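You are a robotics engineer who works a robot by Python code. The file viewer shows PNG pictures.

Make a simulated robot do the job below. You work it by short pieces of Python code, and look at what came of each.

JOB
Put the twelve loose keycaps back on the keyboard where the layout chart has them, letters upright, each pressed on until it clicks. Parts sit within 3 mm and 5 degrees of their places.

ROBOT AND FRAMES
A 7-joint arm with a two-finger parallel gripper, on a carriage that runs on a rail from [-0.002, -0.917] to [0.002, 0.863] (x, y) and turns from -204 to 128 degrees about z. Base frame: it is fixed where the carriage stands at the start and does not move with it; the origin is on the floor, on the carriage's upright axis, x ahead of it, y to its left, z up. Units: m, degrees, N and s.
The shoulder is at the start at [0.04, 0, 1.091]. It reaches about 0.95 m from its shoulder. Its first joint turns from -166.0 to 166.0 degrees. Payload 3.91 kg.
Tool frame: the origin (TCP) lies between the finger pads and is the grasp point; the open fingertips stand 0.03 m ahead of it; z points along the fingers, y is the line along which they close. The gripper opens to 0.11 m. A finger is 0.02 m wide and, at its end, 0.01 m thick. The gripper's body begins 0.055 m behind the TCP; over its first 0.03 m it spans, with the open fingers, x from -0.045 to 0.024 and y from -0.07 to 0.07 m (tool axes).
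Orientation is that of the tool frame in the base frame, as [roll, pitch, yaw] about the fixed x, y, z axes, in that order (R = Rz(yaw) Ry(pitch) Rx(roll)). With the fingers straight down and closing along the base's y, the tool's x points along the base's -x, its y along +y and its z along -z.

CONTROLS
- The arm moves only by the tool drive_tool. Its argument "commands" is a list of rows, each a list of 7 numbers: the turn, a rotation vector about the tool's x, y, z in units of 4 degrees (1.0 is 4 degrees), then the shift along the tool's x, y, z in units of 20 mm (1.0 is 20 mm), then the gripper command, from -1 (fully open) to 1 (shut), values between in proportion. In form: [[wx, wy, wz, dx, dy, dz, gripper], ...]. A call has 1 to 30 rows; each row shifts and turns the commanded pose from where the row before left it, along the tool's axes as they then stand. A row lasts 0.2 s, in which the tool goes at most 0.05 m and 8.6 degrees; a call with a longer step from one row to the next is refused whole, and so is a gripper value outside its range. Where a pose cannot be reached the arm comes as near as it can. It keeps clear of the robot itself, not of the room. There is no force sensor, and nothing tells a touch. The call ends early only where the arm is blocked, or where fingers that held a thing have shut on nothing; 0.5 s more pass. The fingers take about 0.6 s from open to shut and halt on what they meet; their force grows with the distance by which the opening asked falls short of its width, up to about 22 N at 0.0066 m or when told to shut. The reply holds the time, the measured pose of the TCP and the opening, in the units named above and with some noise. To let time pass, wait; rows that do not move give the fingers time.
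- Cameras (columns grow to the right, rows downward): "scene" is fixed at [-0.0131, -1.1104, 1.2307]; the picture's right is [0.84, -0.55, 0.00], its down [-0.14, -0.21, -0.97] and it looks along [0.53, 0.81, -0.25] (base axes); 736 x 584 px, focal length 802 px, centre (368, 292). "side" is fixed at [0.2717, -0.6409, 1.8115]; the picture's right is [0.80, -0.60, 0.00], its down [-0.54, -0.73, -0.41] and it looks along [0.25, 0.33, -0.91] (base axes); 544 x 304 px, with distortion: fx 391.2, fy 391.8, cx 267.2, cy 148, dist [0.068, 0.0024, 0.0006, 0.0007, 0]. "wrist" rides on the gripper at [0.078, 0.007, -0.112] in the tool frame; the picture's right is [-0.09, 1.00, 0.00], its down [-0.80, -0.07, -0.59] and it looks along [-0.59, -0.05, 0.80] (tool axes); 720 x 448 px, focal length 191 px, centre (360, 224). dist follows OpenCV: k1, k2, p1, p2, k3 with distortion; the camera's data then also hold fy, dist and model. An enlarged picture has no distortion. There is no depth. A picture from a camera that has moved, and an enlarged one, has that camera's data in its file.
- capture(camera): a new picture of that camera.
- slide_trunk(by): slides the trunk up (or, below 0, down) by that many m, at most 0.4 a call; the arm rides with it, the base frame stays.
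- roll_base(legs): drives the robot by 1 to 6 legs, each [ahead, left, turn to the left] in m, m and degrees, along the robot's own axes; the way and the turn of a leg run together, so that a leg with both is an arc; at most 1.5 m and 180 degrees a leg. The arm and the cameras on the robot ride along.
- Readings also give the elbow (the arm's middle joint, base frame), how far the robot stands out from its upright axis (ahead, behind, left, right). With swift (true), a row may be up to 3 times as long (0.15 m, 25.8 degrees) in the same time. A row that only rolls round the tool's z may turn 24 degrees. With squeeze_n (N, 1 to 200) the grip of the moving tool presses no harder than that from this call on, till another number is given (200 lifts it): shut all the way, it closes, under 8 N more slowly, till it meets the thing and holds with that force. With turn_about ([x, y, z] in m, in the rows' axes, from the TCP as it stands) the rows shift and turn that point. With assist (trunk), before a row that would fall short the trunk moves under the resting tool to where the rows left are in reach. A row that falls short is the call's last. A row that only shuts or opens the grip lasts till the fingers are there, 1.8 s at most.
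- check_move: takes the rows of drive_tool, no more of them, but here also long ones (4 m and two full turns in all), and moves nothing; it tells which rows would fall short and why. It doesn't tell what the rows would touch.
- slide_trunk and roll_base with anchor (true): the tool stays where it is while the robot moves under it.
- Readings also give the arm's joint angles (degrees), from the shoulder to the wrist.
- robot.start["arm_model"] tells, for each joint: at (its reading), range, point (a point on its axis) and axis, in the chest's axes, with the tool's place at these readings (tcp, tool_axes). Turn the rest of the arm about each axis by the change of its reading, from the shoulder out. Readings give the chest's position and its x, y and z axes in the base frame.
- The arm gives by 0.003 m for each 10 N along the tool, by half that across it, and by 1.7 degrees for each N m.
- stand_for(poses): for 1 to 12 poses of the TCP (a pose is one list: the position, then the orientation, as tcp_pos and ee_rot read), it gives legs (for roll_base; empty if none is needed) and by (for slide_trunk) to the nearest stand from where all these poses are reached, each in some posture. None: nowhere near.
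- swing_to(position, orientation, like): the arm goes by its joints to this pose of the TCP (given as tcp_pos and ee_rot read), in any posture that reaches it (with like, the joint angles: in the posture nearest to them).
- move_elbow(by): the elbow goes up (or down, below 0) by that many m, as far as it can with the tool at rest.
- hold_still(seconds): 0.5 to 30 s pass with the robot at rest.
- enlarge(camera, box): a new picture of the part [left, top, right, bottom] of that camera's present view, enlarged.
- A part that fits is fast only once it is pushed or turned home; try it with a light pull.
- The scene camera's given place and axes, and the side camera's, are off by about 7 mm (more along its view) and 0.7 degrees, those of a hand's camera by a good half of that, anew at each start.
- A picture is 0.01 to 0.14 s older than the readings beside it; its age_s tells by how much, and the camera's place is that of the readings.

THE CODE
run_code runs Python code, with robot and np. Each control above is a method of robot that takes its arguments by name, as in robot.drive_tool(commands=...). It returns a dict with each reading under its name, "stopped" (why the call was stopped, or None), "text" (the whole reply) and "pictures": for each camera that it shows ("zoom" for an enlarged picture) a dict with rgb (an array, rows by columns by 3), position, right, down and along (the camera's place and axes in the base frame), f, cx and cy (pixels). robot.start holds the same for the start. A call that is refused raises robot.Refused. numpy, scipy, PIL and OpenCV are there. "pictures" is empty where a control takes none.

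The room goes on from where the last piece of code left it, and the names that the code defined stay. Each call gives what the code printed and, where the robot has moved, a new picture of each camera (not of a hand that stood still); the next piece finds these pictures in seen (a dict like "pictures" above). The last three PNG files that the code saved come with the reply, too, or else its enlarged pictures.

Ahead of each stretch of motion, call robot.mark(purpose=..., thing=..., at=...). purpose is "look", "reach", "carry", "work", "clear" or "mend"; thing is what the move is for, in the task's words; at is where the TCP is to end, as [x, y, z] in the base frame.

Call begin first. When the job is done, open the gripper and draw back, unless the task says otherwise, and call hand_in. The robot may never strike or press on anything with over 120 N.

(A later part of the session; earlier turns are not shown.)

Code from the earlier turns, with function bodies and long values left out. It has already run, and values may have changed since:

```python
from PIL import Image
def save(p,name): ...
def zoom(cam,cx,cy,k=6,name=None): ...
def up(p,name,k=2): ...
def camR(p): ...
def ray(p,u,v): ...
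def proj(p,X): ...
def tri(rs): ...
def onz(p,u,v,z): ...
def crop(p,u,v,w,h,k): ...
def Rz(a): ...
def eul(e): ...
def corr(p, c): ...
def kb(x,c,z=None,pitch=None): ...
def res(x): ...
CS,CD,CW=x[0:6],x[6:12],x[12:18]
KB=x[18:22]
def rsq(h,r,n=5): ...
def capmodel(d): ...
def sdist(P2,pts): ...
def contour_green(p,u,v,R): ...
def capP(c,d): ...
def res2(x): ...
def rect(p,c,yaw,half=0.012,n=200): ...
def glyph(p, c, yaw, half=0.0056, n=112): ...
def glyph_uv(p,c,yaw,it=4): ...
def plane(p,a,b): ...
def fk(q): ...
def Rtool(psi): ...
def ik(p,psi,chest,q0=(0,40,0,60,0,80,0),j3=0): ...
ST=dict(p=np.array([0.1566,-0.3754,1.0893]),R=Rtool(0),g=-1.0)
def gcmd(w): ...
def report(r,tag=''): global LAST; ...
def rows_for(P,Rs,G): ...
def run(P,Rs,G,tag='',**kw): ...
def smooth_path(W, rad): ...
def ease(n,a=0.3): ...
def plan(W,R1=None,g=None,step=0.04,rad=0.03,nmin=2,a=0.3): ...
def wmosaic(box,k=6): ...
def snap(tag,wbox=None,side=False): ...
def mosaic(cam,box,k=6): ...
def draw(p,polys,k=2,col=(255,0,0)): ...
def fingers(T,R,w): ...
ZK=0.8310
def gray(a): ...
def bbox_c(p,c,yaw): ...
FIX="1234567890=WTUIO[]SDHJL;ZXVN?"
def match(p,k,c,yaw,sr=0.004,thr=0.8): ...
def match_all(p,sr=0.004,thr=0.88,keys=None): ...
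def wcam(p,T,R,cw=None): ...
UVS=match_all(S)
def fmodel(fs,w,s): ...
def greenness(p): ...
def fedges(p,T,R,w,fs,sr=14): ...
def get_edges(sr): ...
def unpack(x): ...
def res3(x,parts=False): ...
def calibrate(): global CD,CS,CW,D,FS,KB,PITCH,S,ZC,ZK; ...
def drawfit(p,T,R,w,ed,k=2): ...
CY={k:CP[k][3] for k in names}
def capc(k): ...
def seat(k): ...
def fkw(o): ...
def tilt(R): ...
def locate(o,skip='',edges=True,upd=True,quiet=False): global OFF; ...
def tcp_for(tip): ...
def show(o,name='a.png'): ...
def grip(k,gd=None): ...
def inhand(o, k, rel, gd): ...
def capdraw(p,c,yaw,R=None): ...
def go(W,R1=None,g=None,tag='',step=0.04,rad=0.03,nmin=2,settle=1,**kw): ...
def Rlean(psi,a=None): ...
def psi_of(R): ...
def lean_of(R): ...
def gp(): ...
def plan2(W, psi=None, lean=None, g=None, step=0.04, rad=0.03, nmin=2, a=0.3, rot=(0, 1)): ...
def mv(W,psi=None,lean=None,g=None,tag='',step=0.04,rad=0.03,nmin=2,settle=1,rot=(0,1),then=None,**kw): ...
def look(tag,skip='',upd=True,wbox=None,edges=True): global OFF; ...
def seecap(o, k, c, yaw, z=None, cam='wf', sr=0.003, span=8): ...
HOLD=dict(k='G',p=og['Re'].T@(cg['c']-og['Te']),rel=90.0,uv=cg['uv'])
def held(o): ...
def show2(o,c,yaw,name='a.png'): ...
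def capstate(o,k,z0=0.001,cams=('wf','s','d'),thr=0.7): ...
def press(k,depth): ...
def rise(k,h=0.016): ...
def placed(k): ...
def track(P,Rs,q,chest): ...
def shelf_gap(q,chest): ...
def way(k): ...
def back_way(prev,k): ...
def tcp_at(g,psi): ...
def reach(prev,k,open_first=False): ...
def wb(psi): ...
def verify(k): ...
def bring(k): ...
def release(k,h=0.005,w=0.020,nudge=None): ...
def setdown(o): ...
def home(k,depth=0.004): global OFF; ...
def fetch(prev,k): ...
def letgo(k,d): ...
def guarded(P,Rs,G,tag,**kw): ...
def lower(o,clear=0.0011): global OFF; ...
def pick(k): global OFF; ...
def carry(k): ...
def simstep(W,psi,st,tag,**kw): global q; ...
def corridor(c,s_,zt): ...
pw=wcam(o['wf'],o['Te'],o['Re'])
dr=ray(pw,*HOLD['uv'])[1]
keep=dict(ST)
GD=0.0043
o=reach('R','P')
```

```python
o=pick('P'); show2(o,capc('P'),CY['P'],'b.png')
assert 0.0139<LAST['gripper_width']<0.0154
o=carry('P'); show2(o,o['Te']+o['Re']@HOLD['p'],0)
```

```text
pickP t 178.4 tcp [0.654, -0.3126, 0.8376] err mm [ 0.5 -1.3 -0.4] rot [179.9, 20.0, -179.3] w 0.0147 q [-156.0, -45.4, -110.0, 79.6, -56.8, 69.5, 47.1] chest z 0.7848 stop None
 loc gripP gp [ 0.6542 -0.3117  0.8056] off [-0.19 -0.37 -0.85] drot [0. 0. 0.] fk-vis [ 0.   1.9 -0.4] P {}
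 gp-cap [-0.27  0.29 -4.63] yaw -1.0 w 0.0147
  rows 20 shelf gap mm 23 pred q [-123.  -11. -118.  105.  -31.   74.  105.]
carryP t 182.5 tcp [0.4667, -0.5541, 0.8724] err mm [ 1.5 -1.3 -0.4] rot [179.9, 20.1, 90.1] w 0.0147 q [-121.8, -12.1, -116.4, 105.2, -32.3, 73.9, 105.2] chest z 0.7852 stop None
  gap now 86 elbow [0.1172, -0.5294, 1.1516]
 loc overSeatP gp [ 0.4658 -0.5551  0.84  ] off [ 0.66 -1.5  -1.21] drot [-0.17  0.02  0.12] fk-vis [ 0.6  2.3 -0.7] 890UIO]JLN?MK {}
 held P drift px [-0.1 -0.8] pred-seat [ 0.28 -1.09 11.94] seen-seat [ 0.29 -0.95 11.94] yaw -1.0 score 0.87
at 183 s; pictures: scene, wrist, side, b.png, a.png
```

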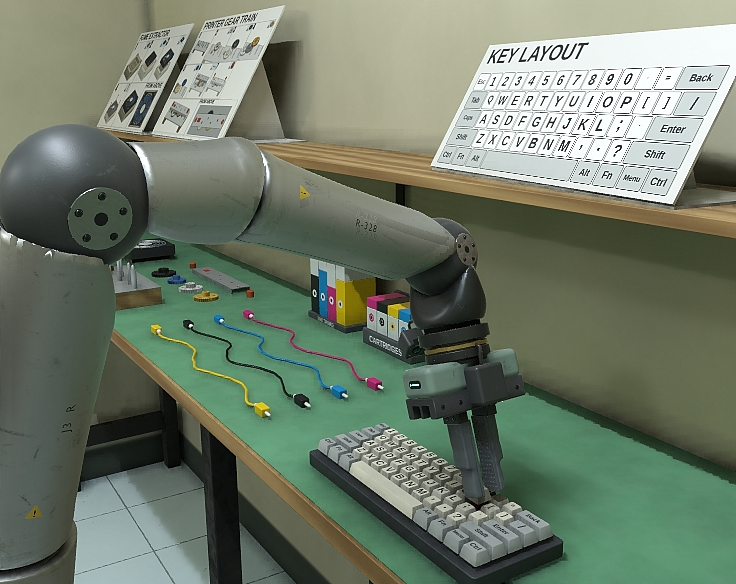

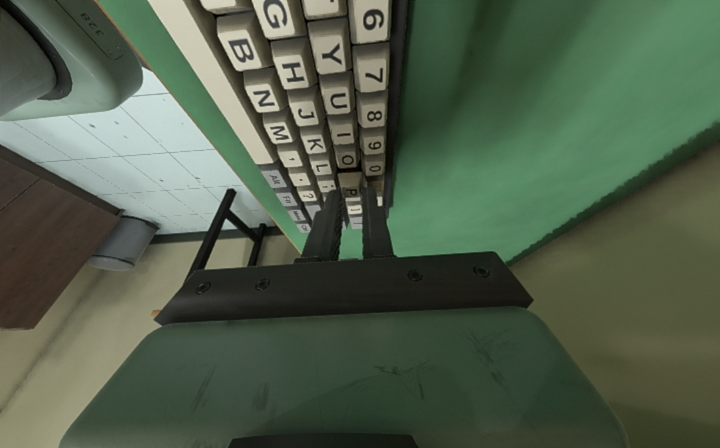

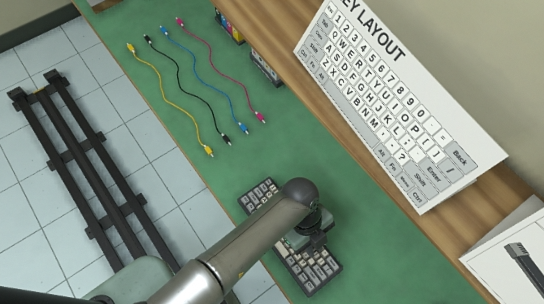

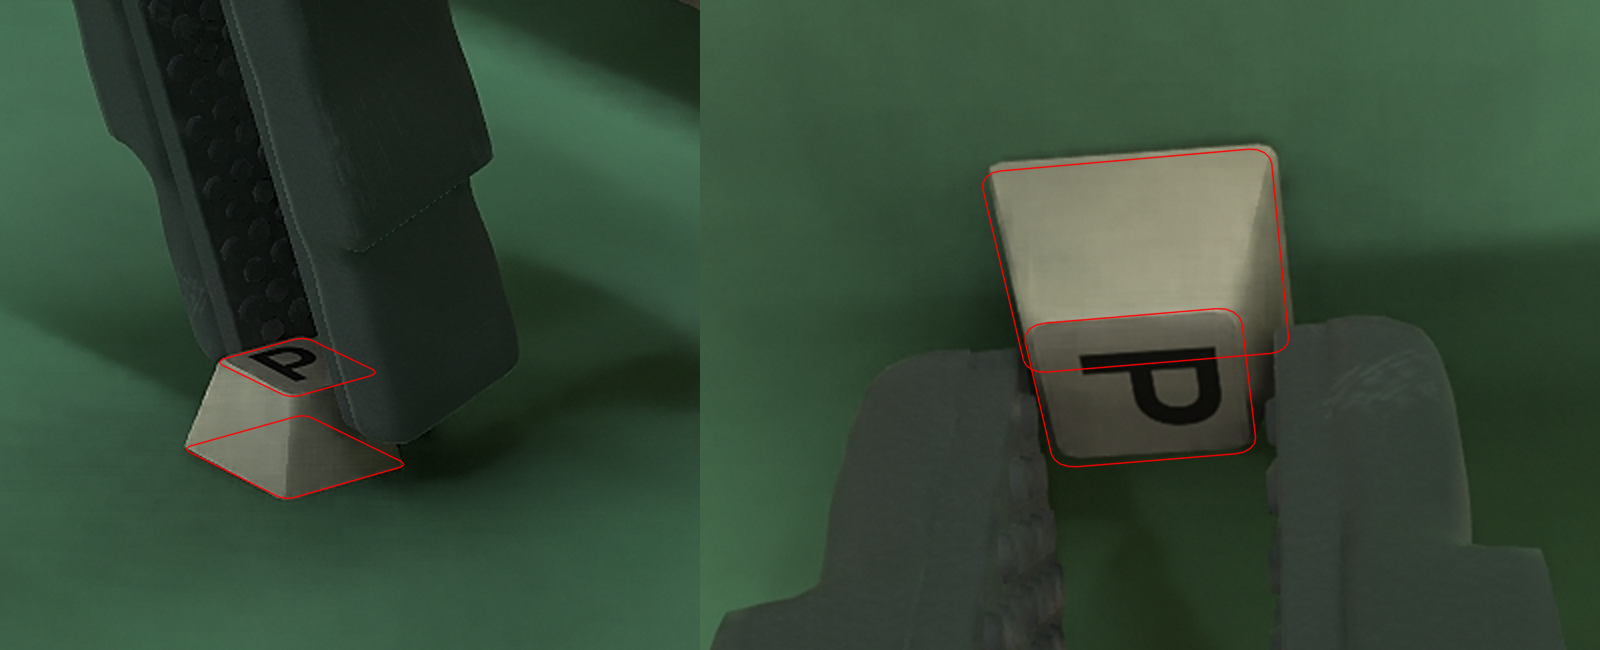

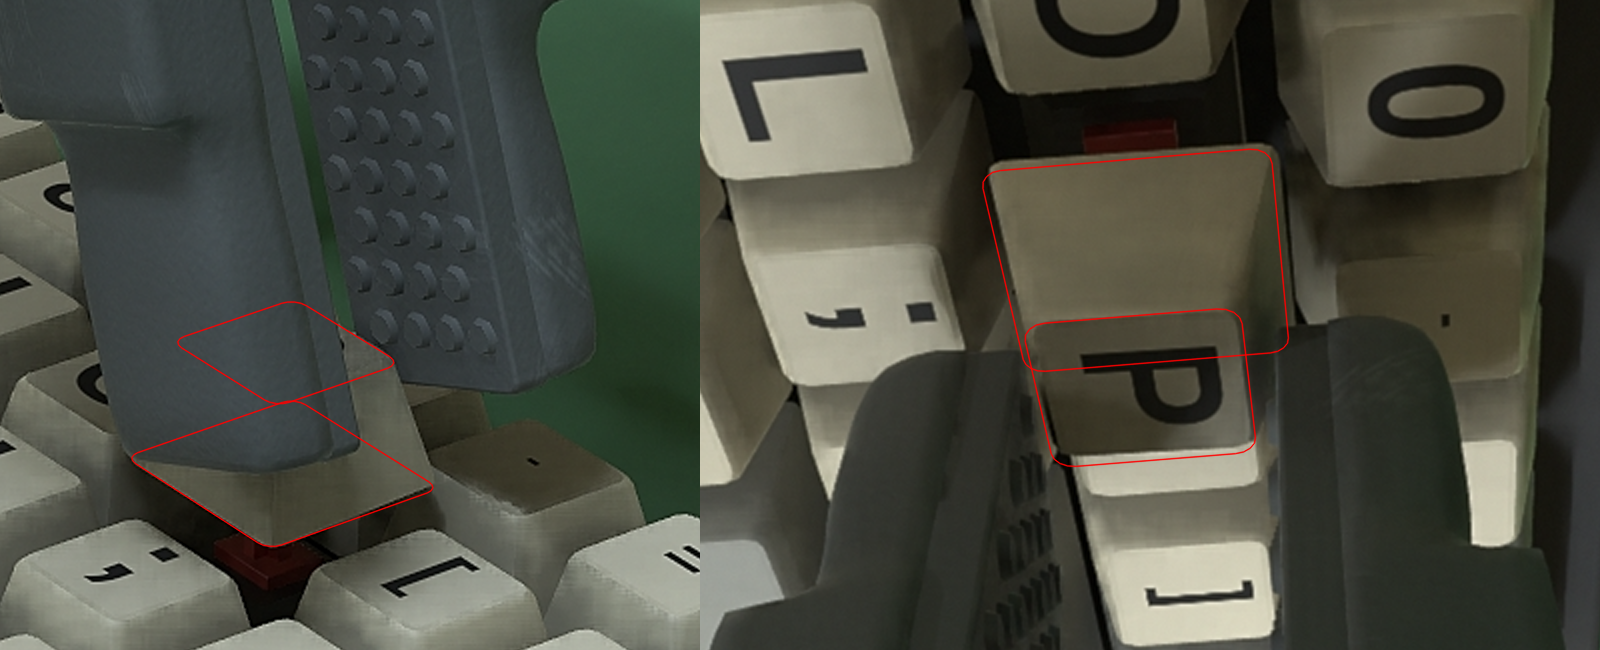

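```python
TYP=np.array([0.0003,-0.0011,-0.0006]); o=setdown(o)
assert o['cap'] is not None and np.abs(o['cap'][:2]).max()<0.0008 and abs(o['cap'][2]-0.0012)<0.0003
home('P')
```

```text
lowerP t 183.5 tcp [0.4649, -0.5534, 0.8662] err mm [-0.2 -1.5 -0.4] rot [-180.0, 20.1, 90.1] w 0.0147 q [-122.1, -12.5, -116.4, 105.9, -32.8, 73.3, 106.0] chest z 0.7852 stop None
 loc lowP gp [ 0.4656 -0.5538  0.8337] off [ 0.57 -1.04 -1.25] drot [-0.16  0.04  0.14] fk-vis [ 0.7  2.2 -0.3] 7890UIO]JLN?MK {}
 held P drift px [-0.  -0.8] pred-seat [0.09 0.26 5.69] seen-seat [0.1  0.4  5.69] yaw -0.9 score 0.87
releaseP t 184.6 tcp [0.4649, -0.5532, 0.8707] err mm [ 0.2 -0.8  0.2] rot [-180.0, 20.1, 90.2] w 0.0199 q [-121.8, -12.3, -116.2, 105.4, -32.5, 73.8, 105.5] chest z 0.7852 stop None
 loc relP gp [ 0.4656 -0.5537  0.8382] off [ 0.91 -0.45 -0.75] drot [-0.16  0.02  0.17] fk-vis [ 0.8  1.6 -0.7] 89UIO[]JLN?MK {}
 cap P not matched
 cap P from seat mm [-0.2  -0.44  1.28] miss [0.02 0.02] {'wf': (0.2, 0.88), 'd': (-2.7, 0.78)}
pressP t 187.0 tcp [0.4657, -0.5532, 0.8635] err mm [ 1.1 -0.6  3.2] rot [179.7, 20.3, 90.0] w 0.0 q [-121.7, -12.6, -116.1, 106.2, -33.1, 72.9, 106.3] chest z 0.7853 stop None
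 loc pressP gp [ 0.4651 -0.5542  0.8326] off [ 0.44 -0.71  3.95] drot [-0.29 -0.1   0.12] fk-vis [ 1.1  1.4 -0.8] 7890UIOJL;N?MK {}
 pressed: gp-seat [-0.16  0.07 -0.05]
at 187 s; pictures: scene, wrist, side, a.png
```

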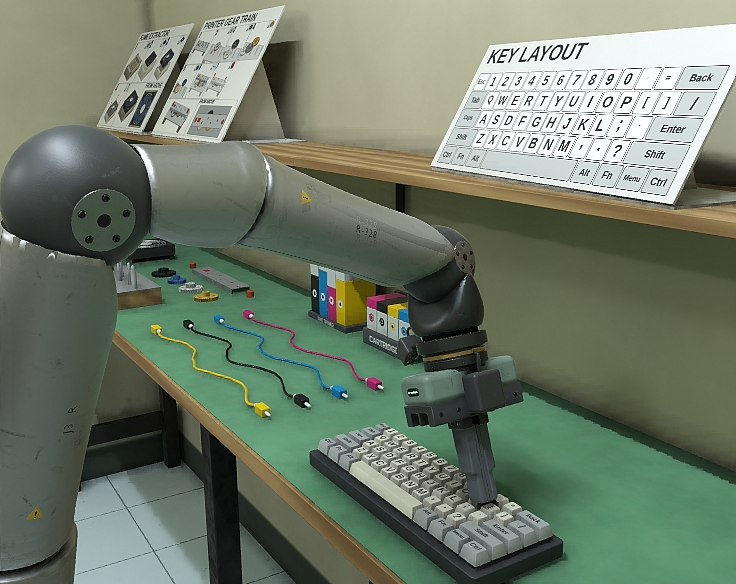

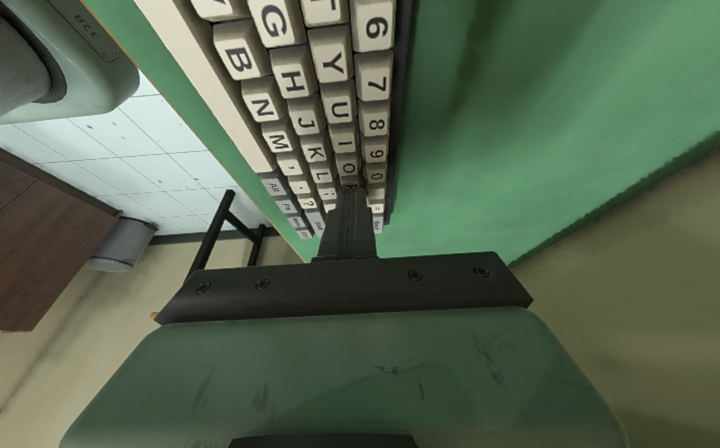

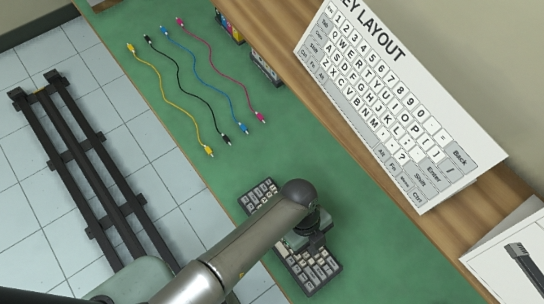

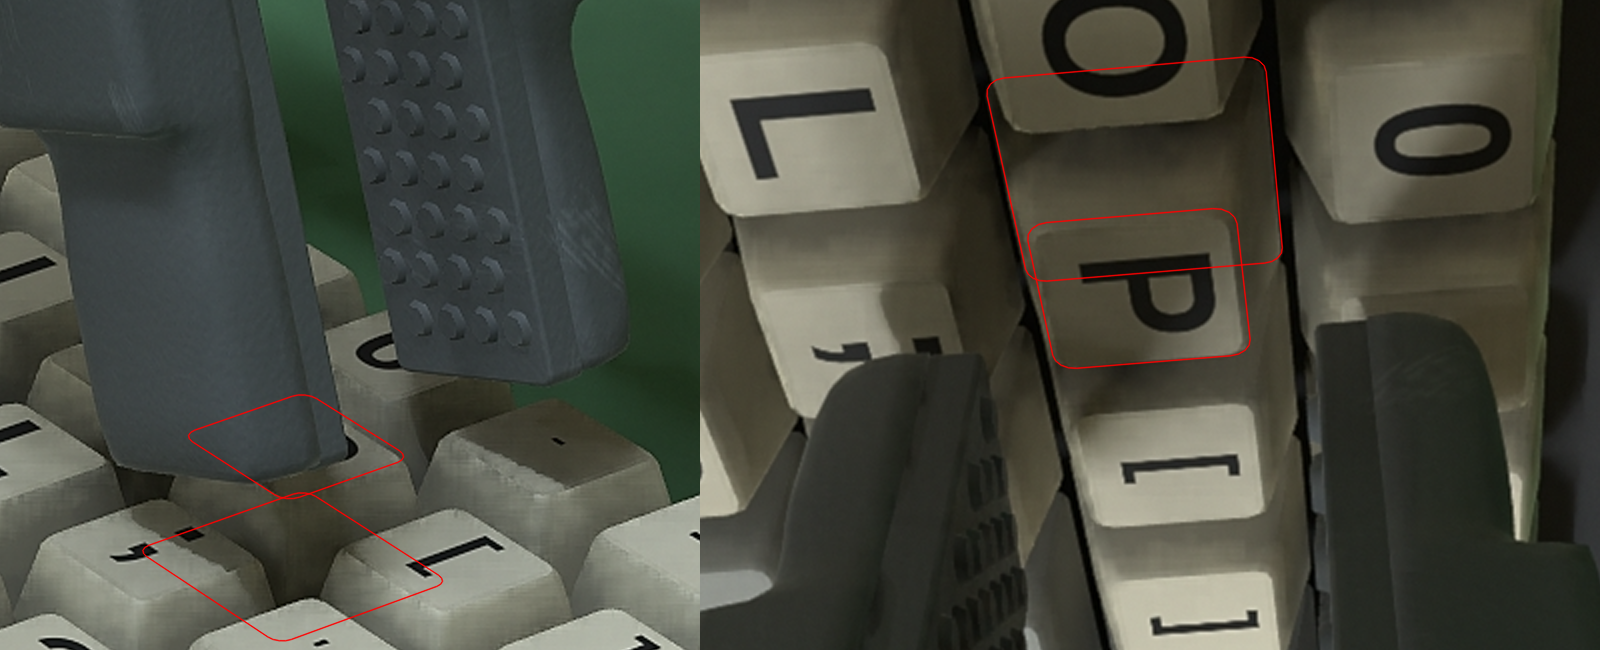

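```python
g0=gp(); end=np.array([0.40,g0[1],1.0])
robot.mark(purpose='clear',thing='keyboard',at=tcp_at(end,-90))
P,Rs,G=plan2([np.r_[g0[:2],0.87],end],g=-1.0,step=0.036); G[0]=G[1]=1.0
guarded(P+[P[-1]]*2,Rs+[Rs[-1]]*2,G+[-1.0]*2,'clear',squeeze_n=200)
for k in 'QERYPAFGKCBM': verify(k)
MF=mosaic('scene',[300,405,570,584]); SF=corr(MF,CS)
uv=match_all(SF,keys=list(FIX)); print('fixed keys moved px',np.abs(np.array([uv[k]-UVS[k] for k in uv])).max(),len(uv))
Image.fromarray(rect(SF,np.r_[KB[:2],ZK],KB[3],0.16,1500)[480:1020]).save('a.png'); save(MF,'b.png')
```

```text
rows 10 shelf gap mm 82 pred q [-110.   11. -123.   92.  -11.   89.   76.]
clear t 189.1 tcp [0.4007, -0.5537, 1.0317] err mm [ 0.9 -1.1 -0.4] rot [179.8, 20.0, 89.8] w 0.1102 q [-112.2, 10.1, -124.7, 92.0, -11.2, 89.2, 77.2] chest z 0.7845 stop None
  gap now 144 elbow [0.0513, -0.4118, 1.1613]
 verify Q height mm -0.0 in plane [-0.03  0.01] yaw 0.8 score 0.98
 verify E height mm -0.07 in plane [-0.03 -0.16] yaw 0.0 score 0.99
 verify R height mm -0.08 in plane [-0.03 -0.17] yaw 0.3 score 0.98
 verify Y height mm -0.04 in plane [-0.05 -0.06] yaw 0.2 score 0.99
 verify P height mm -0.1 in plane [-0.03 -0.21] yaw 0.6 score 0.98
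 verify A height mm -0.0 in plane [-0.02  0.01] yaw 0.2 score 0.99
 verify F height mm -0.07 in plane [ 0.02 -0.2 ] yaw 0.3 score 0.97
 verify G height mm 0.05 in plane [-0.05  0.16] yaw 0.1 score 0.98
 verify K height mm -0.1 in plane [-0.07 -0.2 ] yaw 0.9 score 0.98
 verify C height mm -0.02 in plane [-0.03 -0.03] yaw 0.3 score 0.99
 verify B height mm -0.05 in plane [-0.02 -0.11] yaw 1.1 score 0.99
 verify M height mm -0.04 in plane [-0.07 -0.05] yaw 0.5 score 0.98
fixed keys moved px 150.0234757076454 29
at 189 s; pictures: scene, wrist, side, a.png, b.png
```

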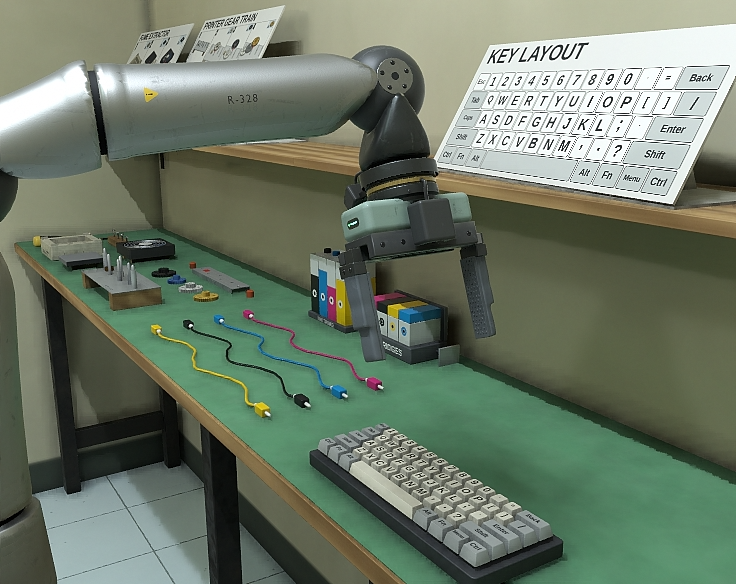

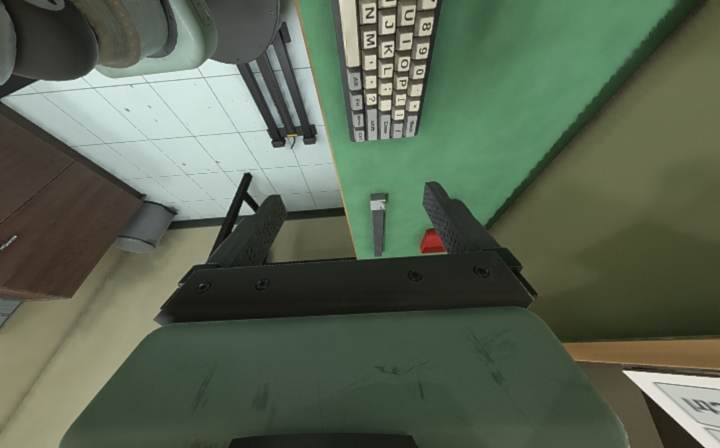

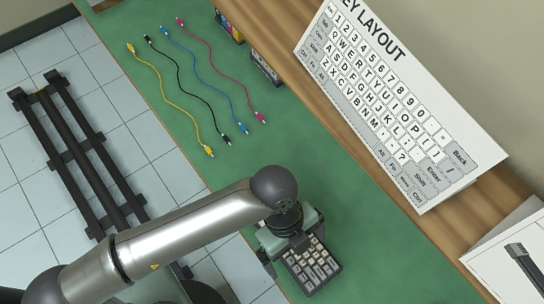

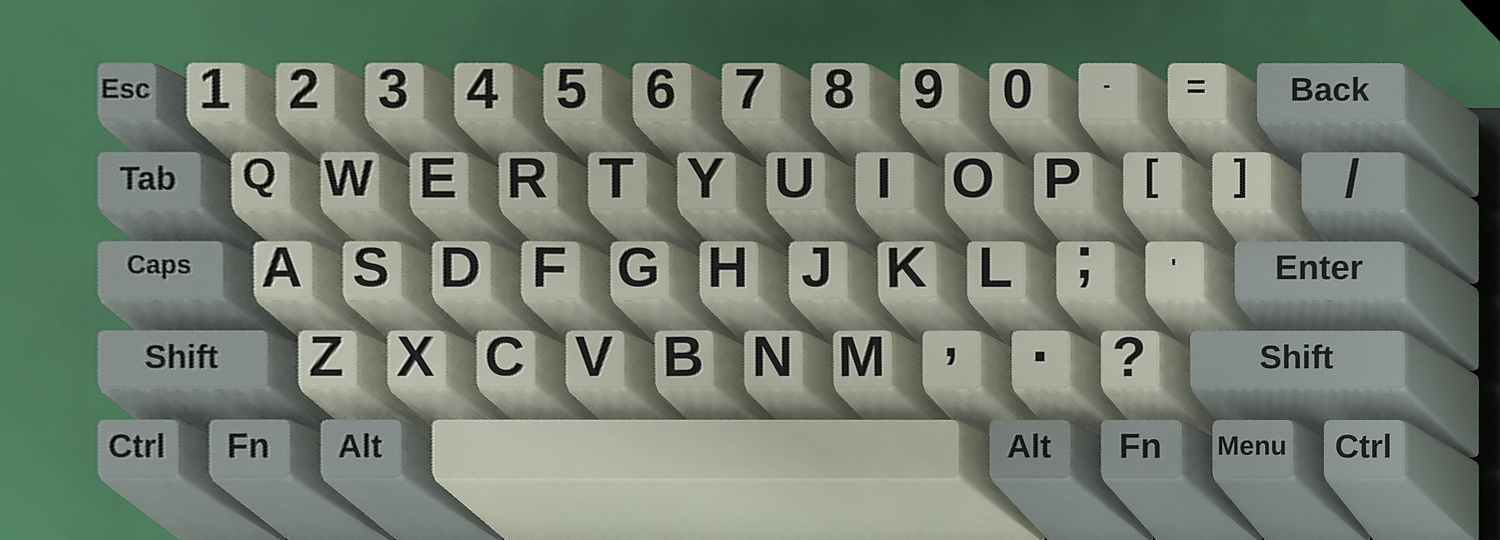

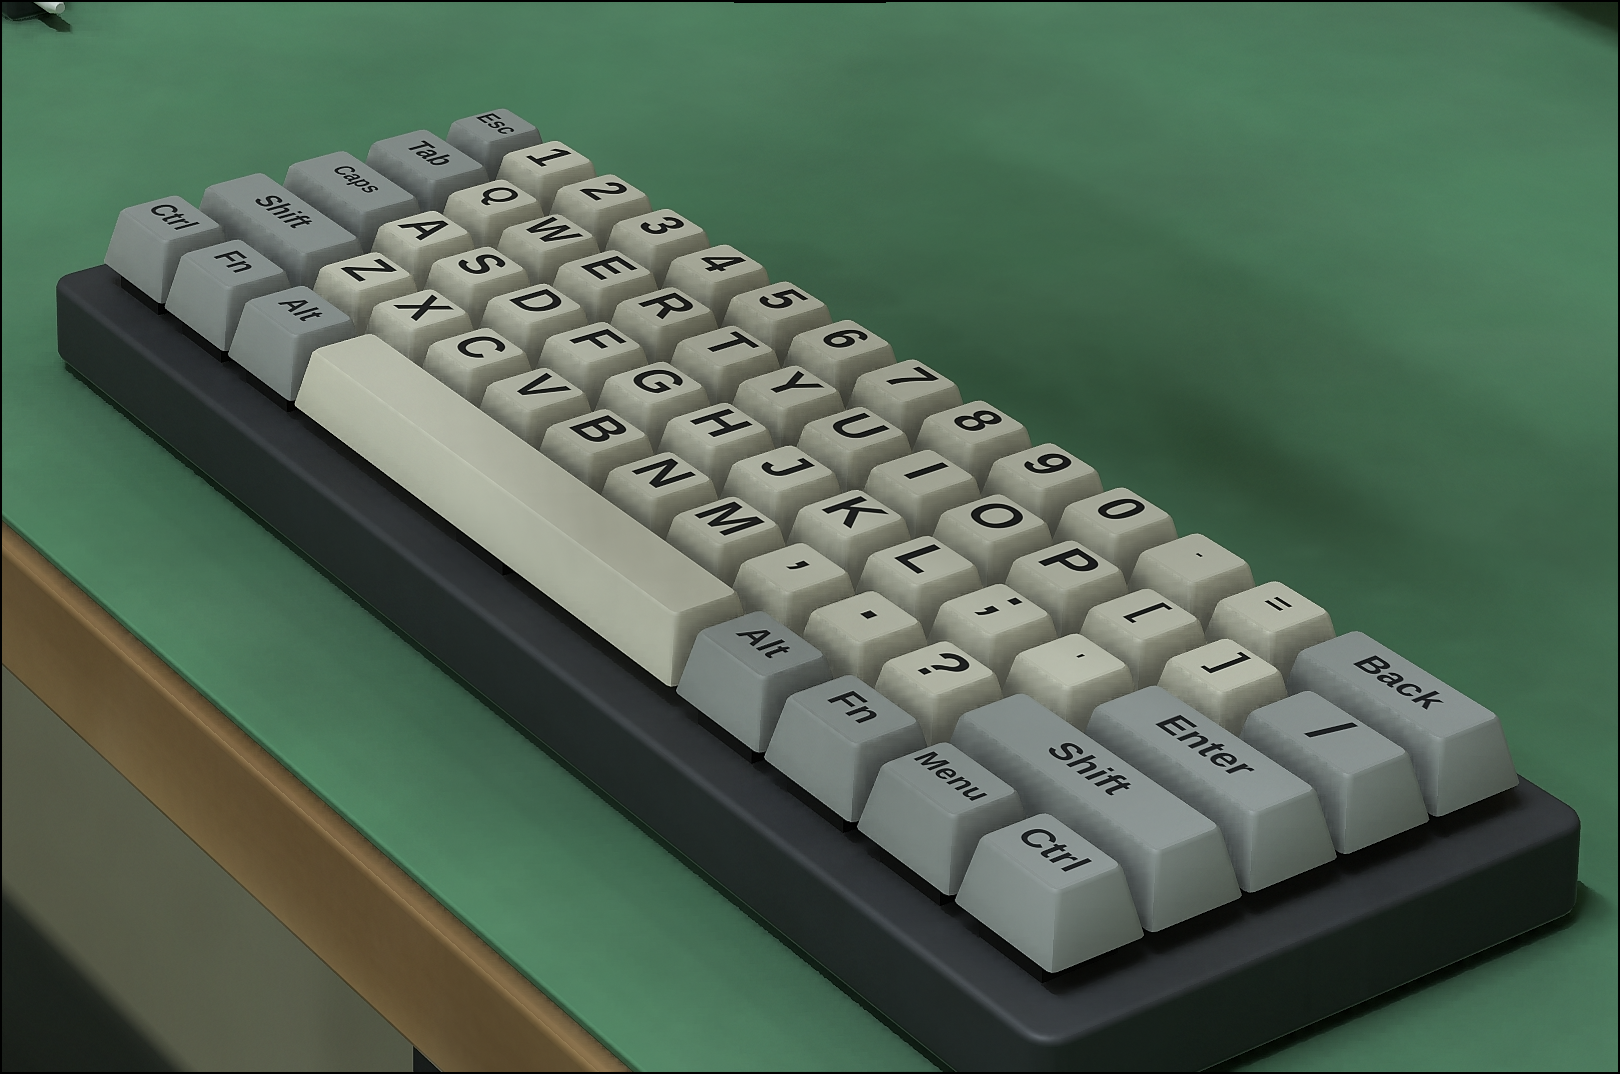

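Request:
hand_in()

```text
Handed in.
```

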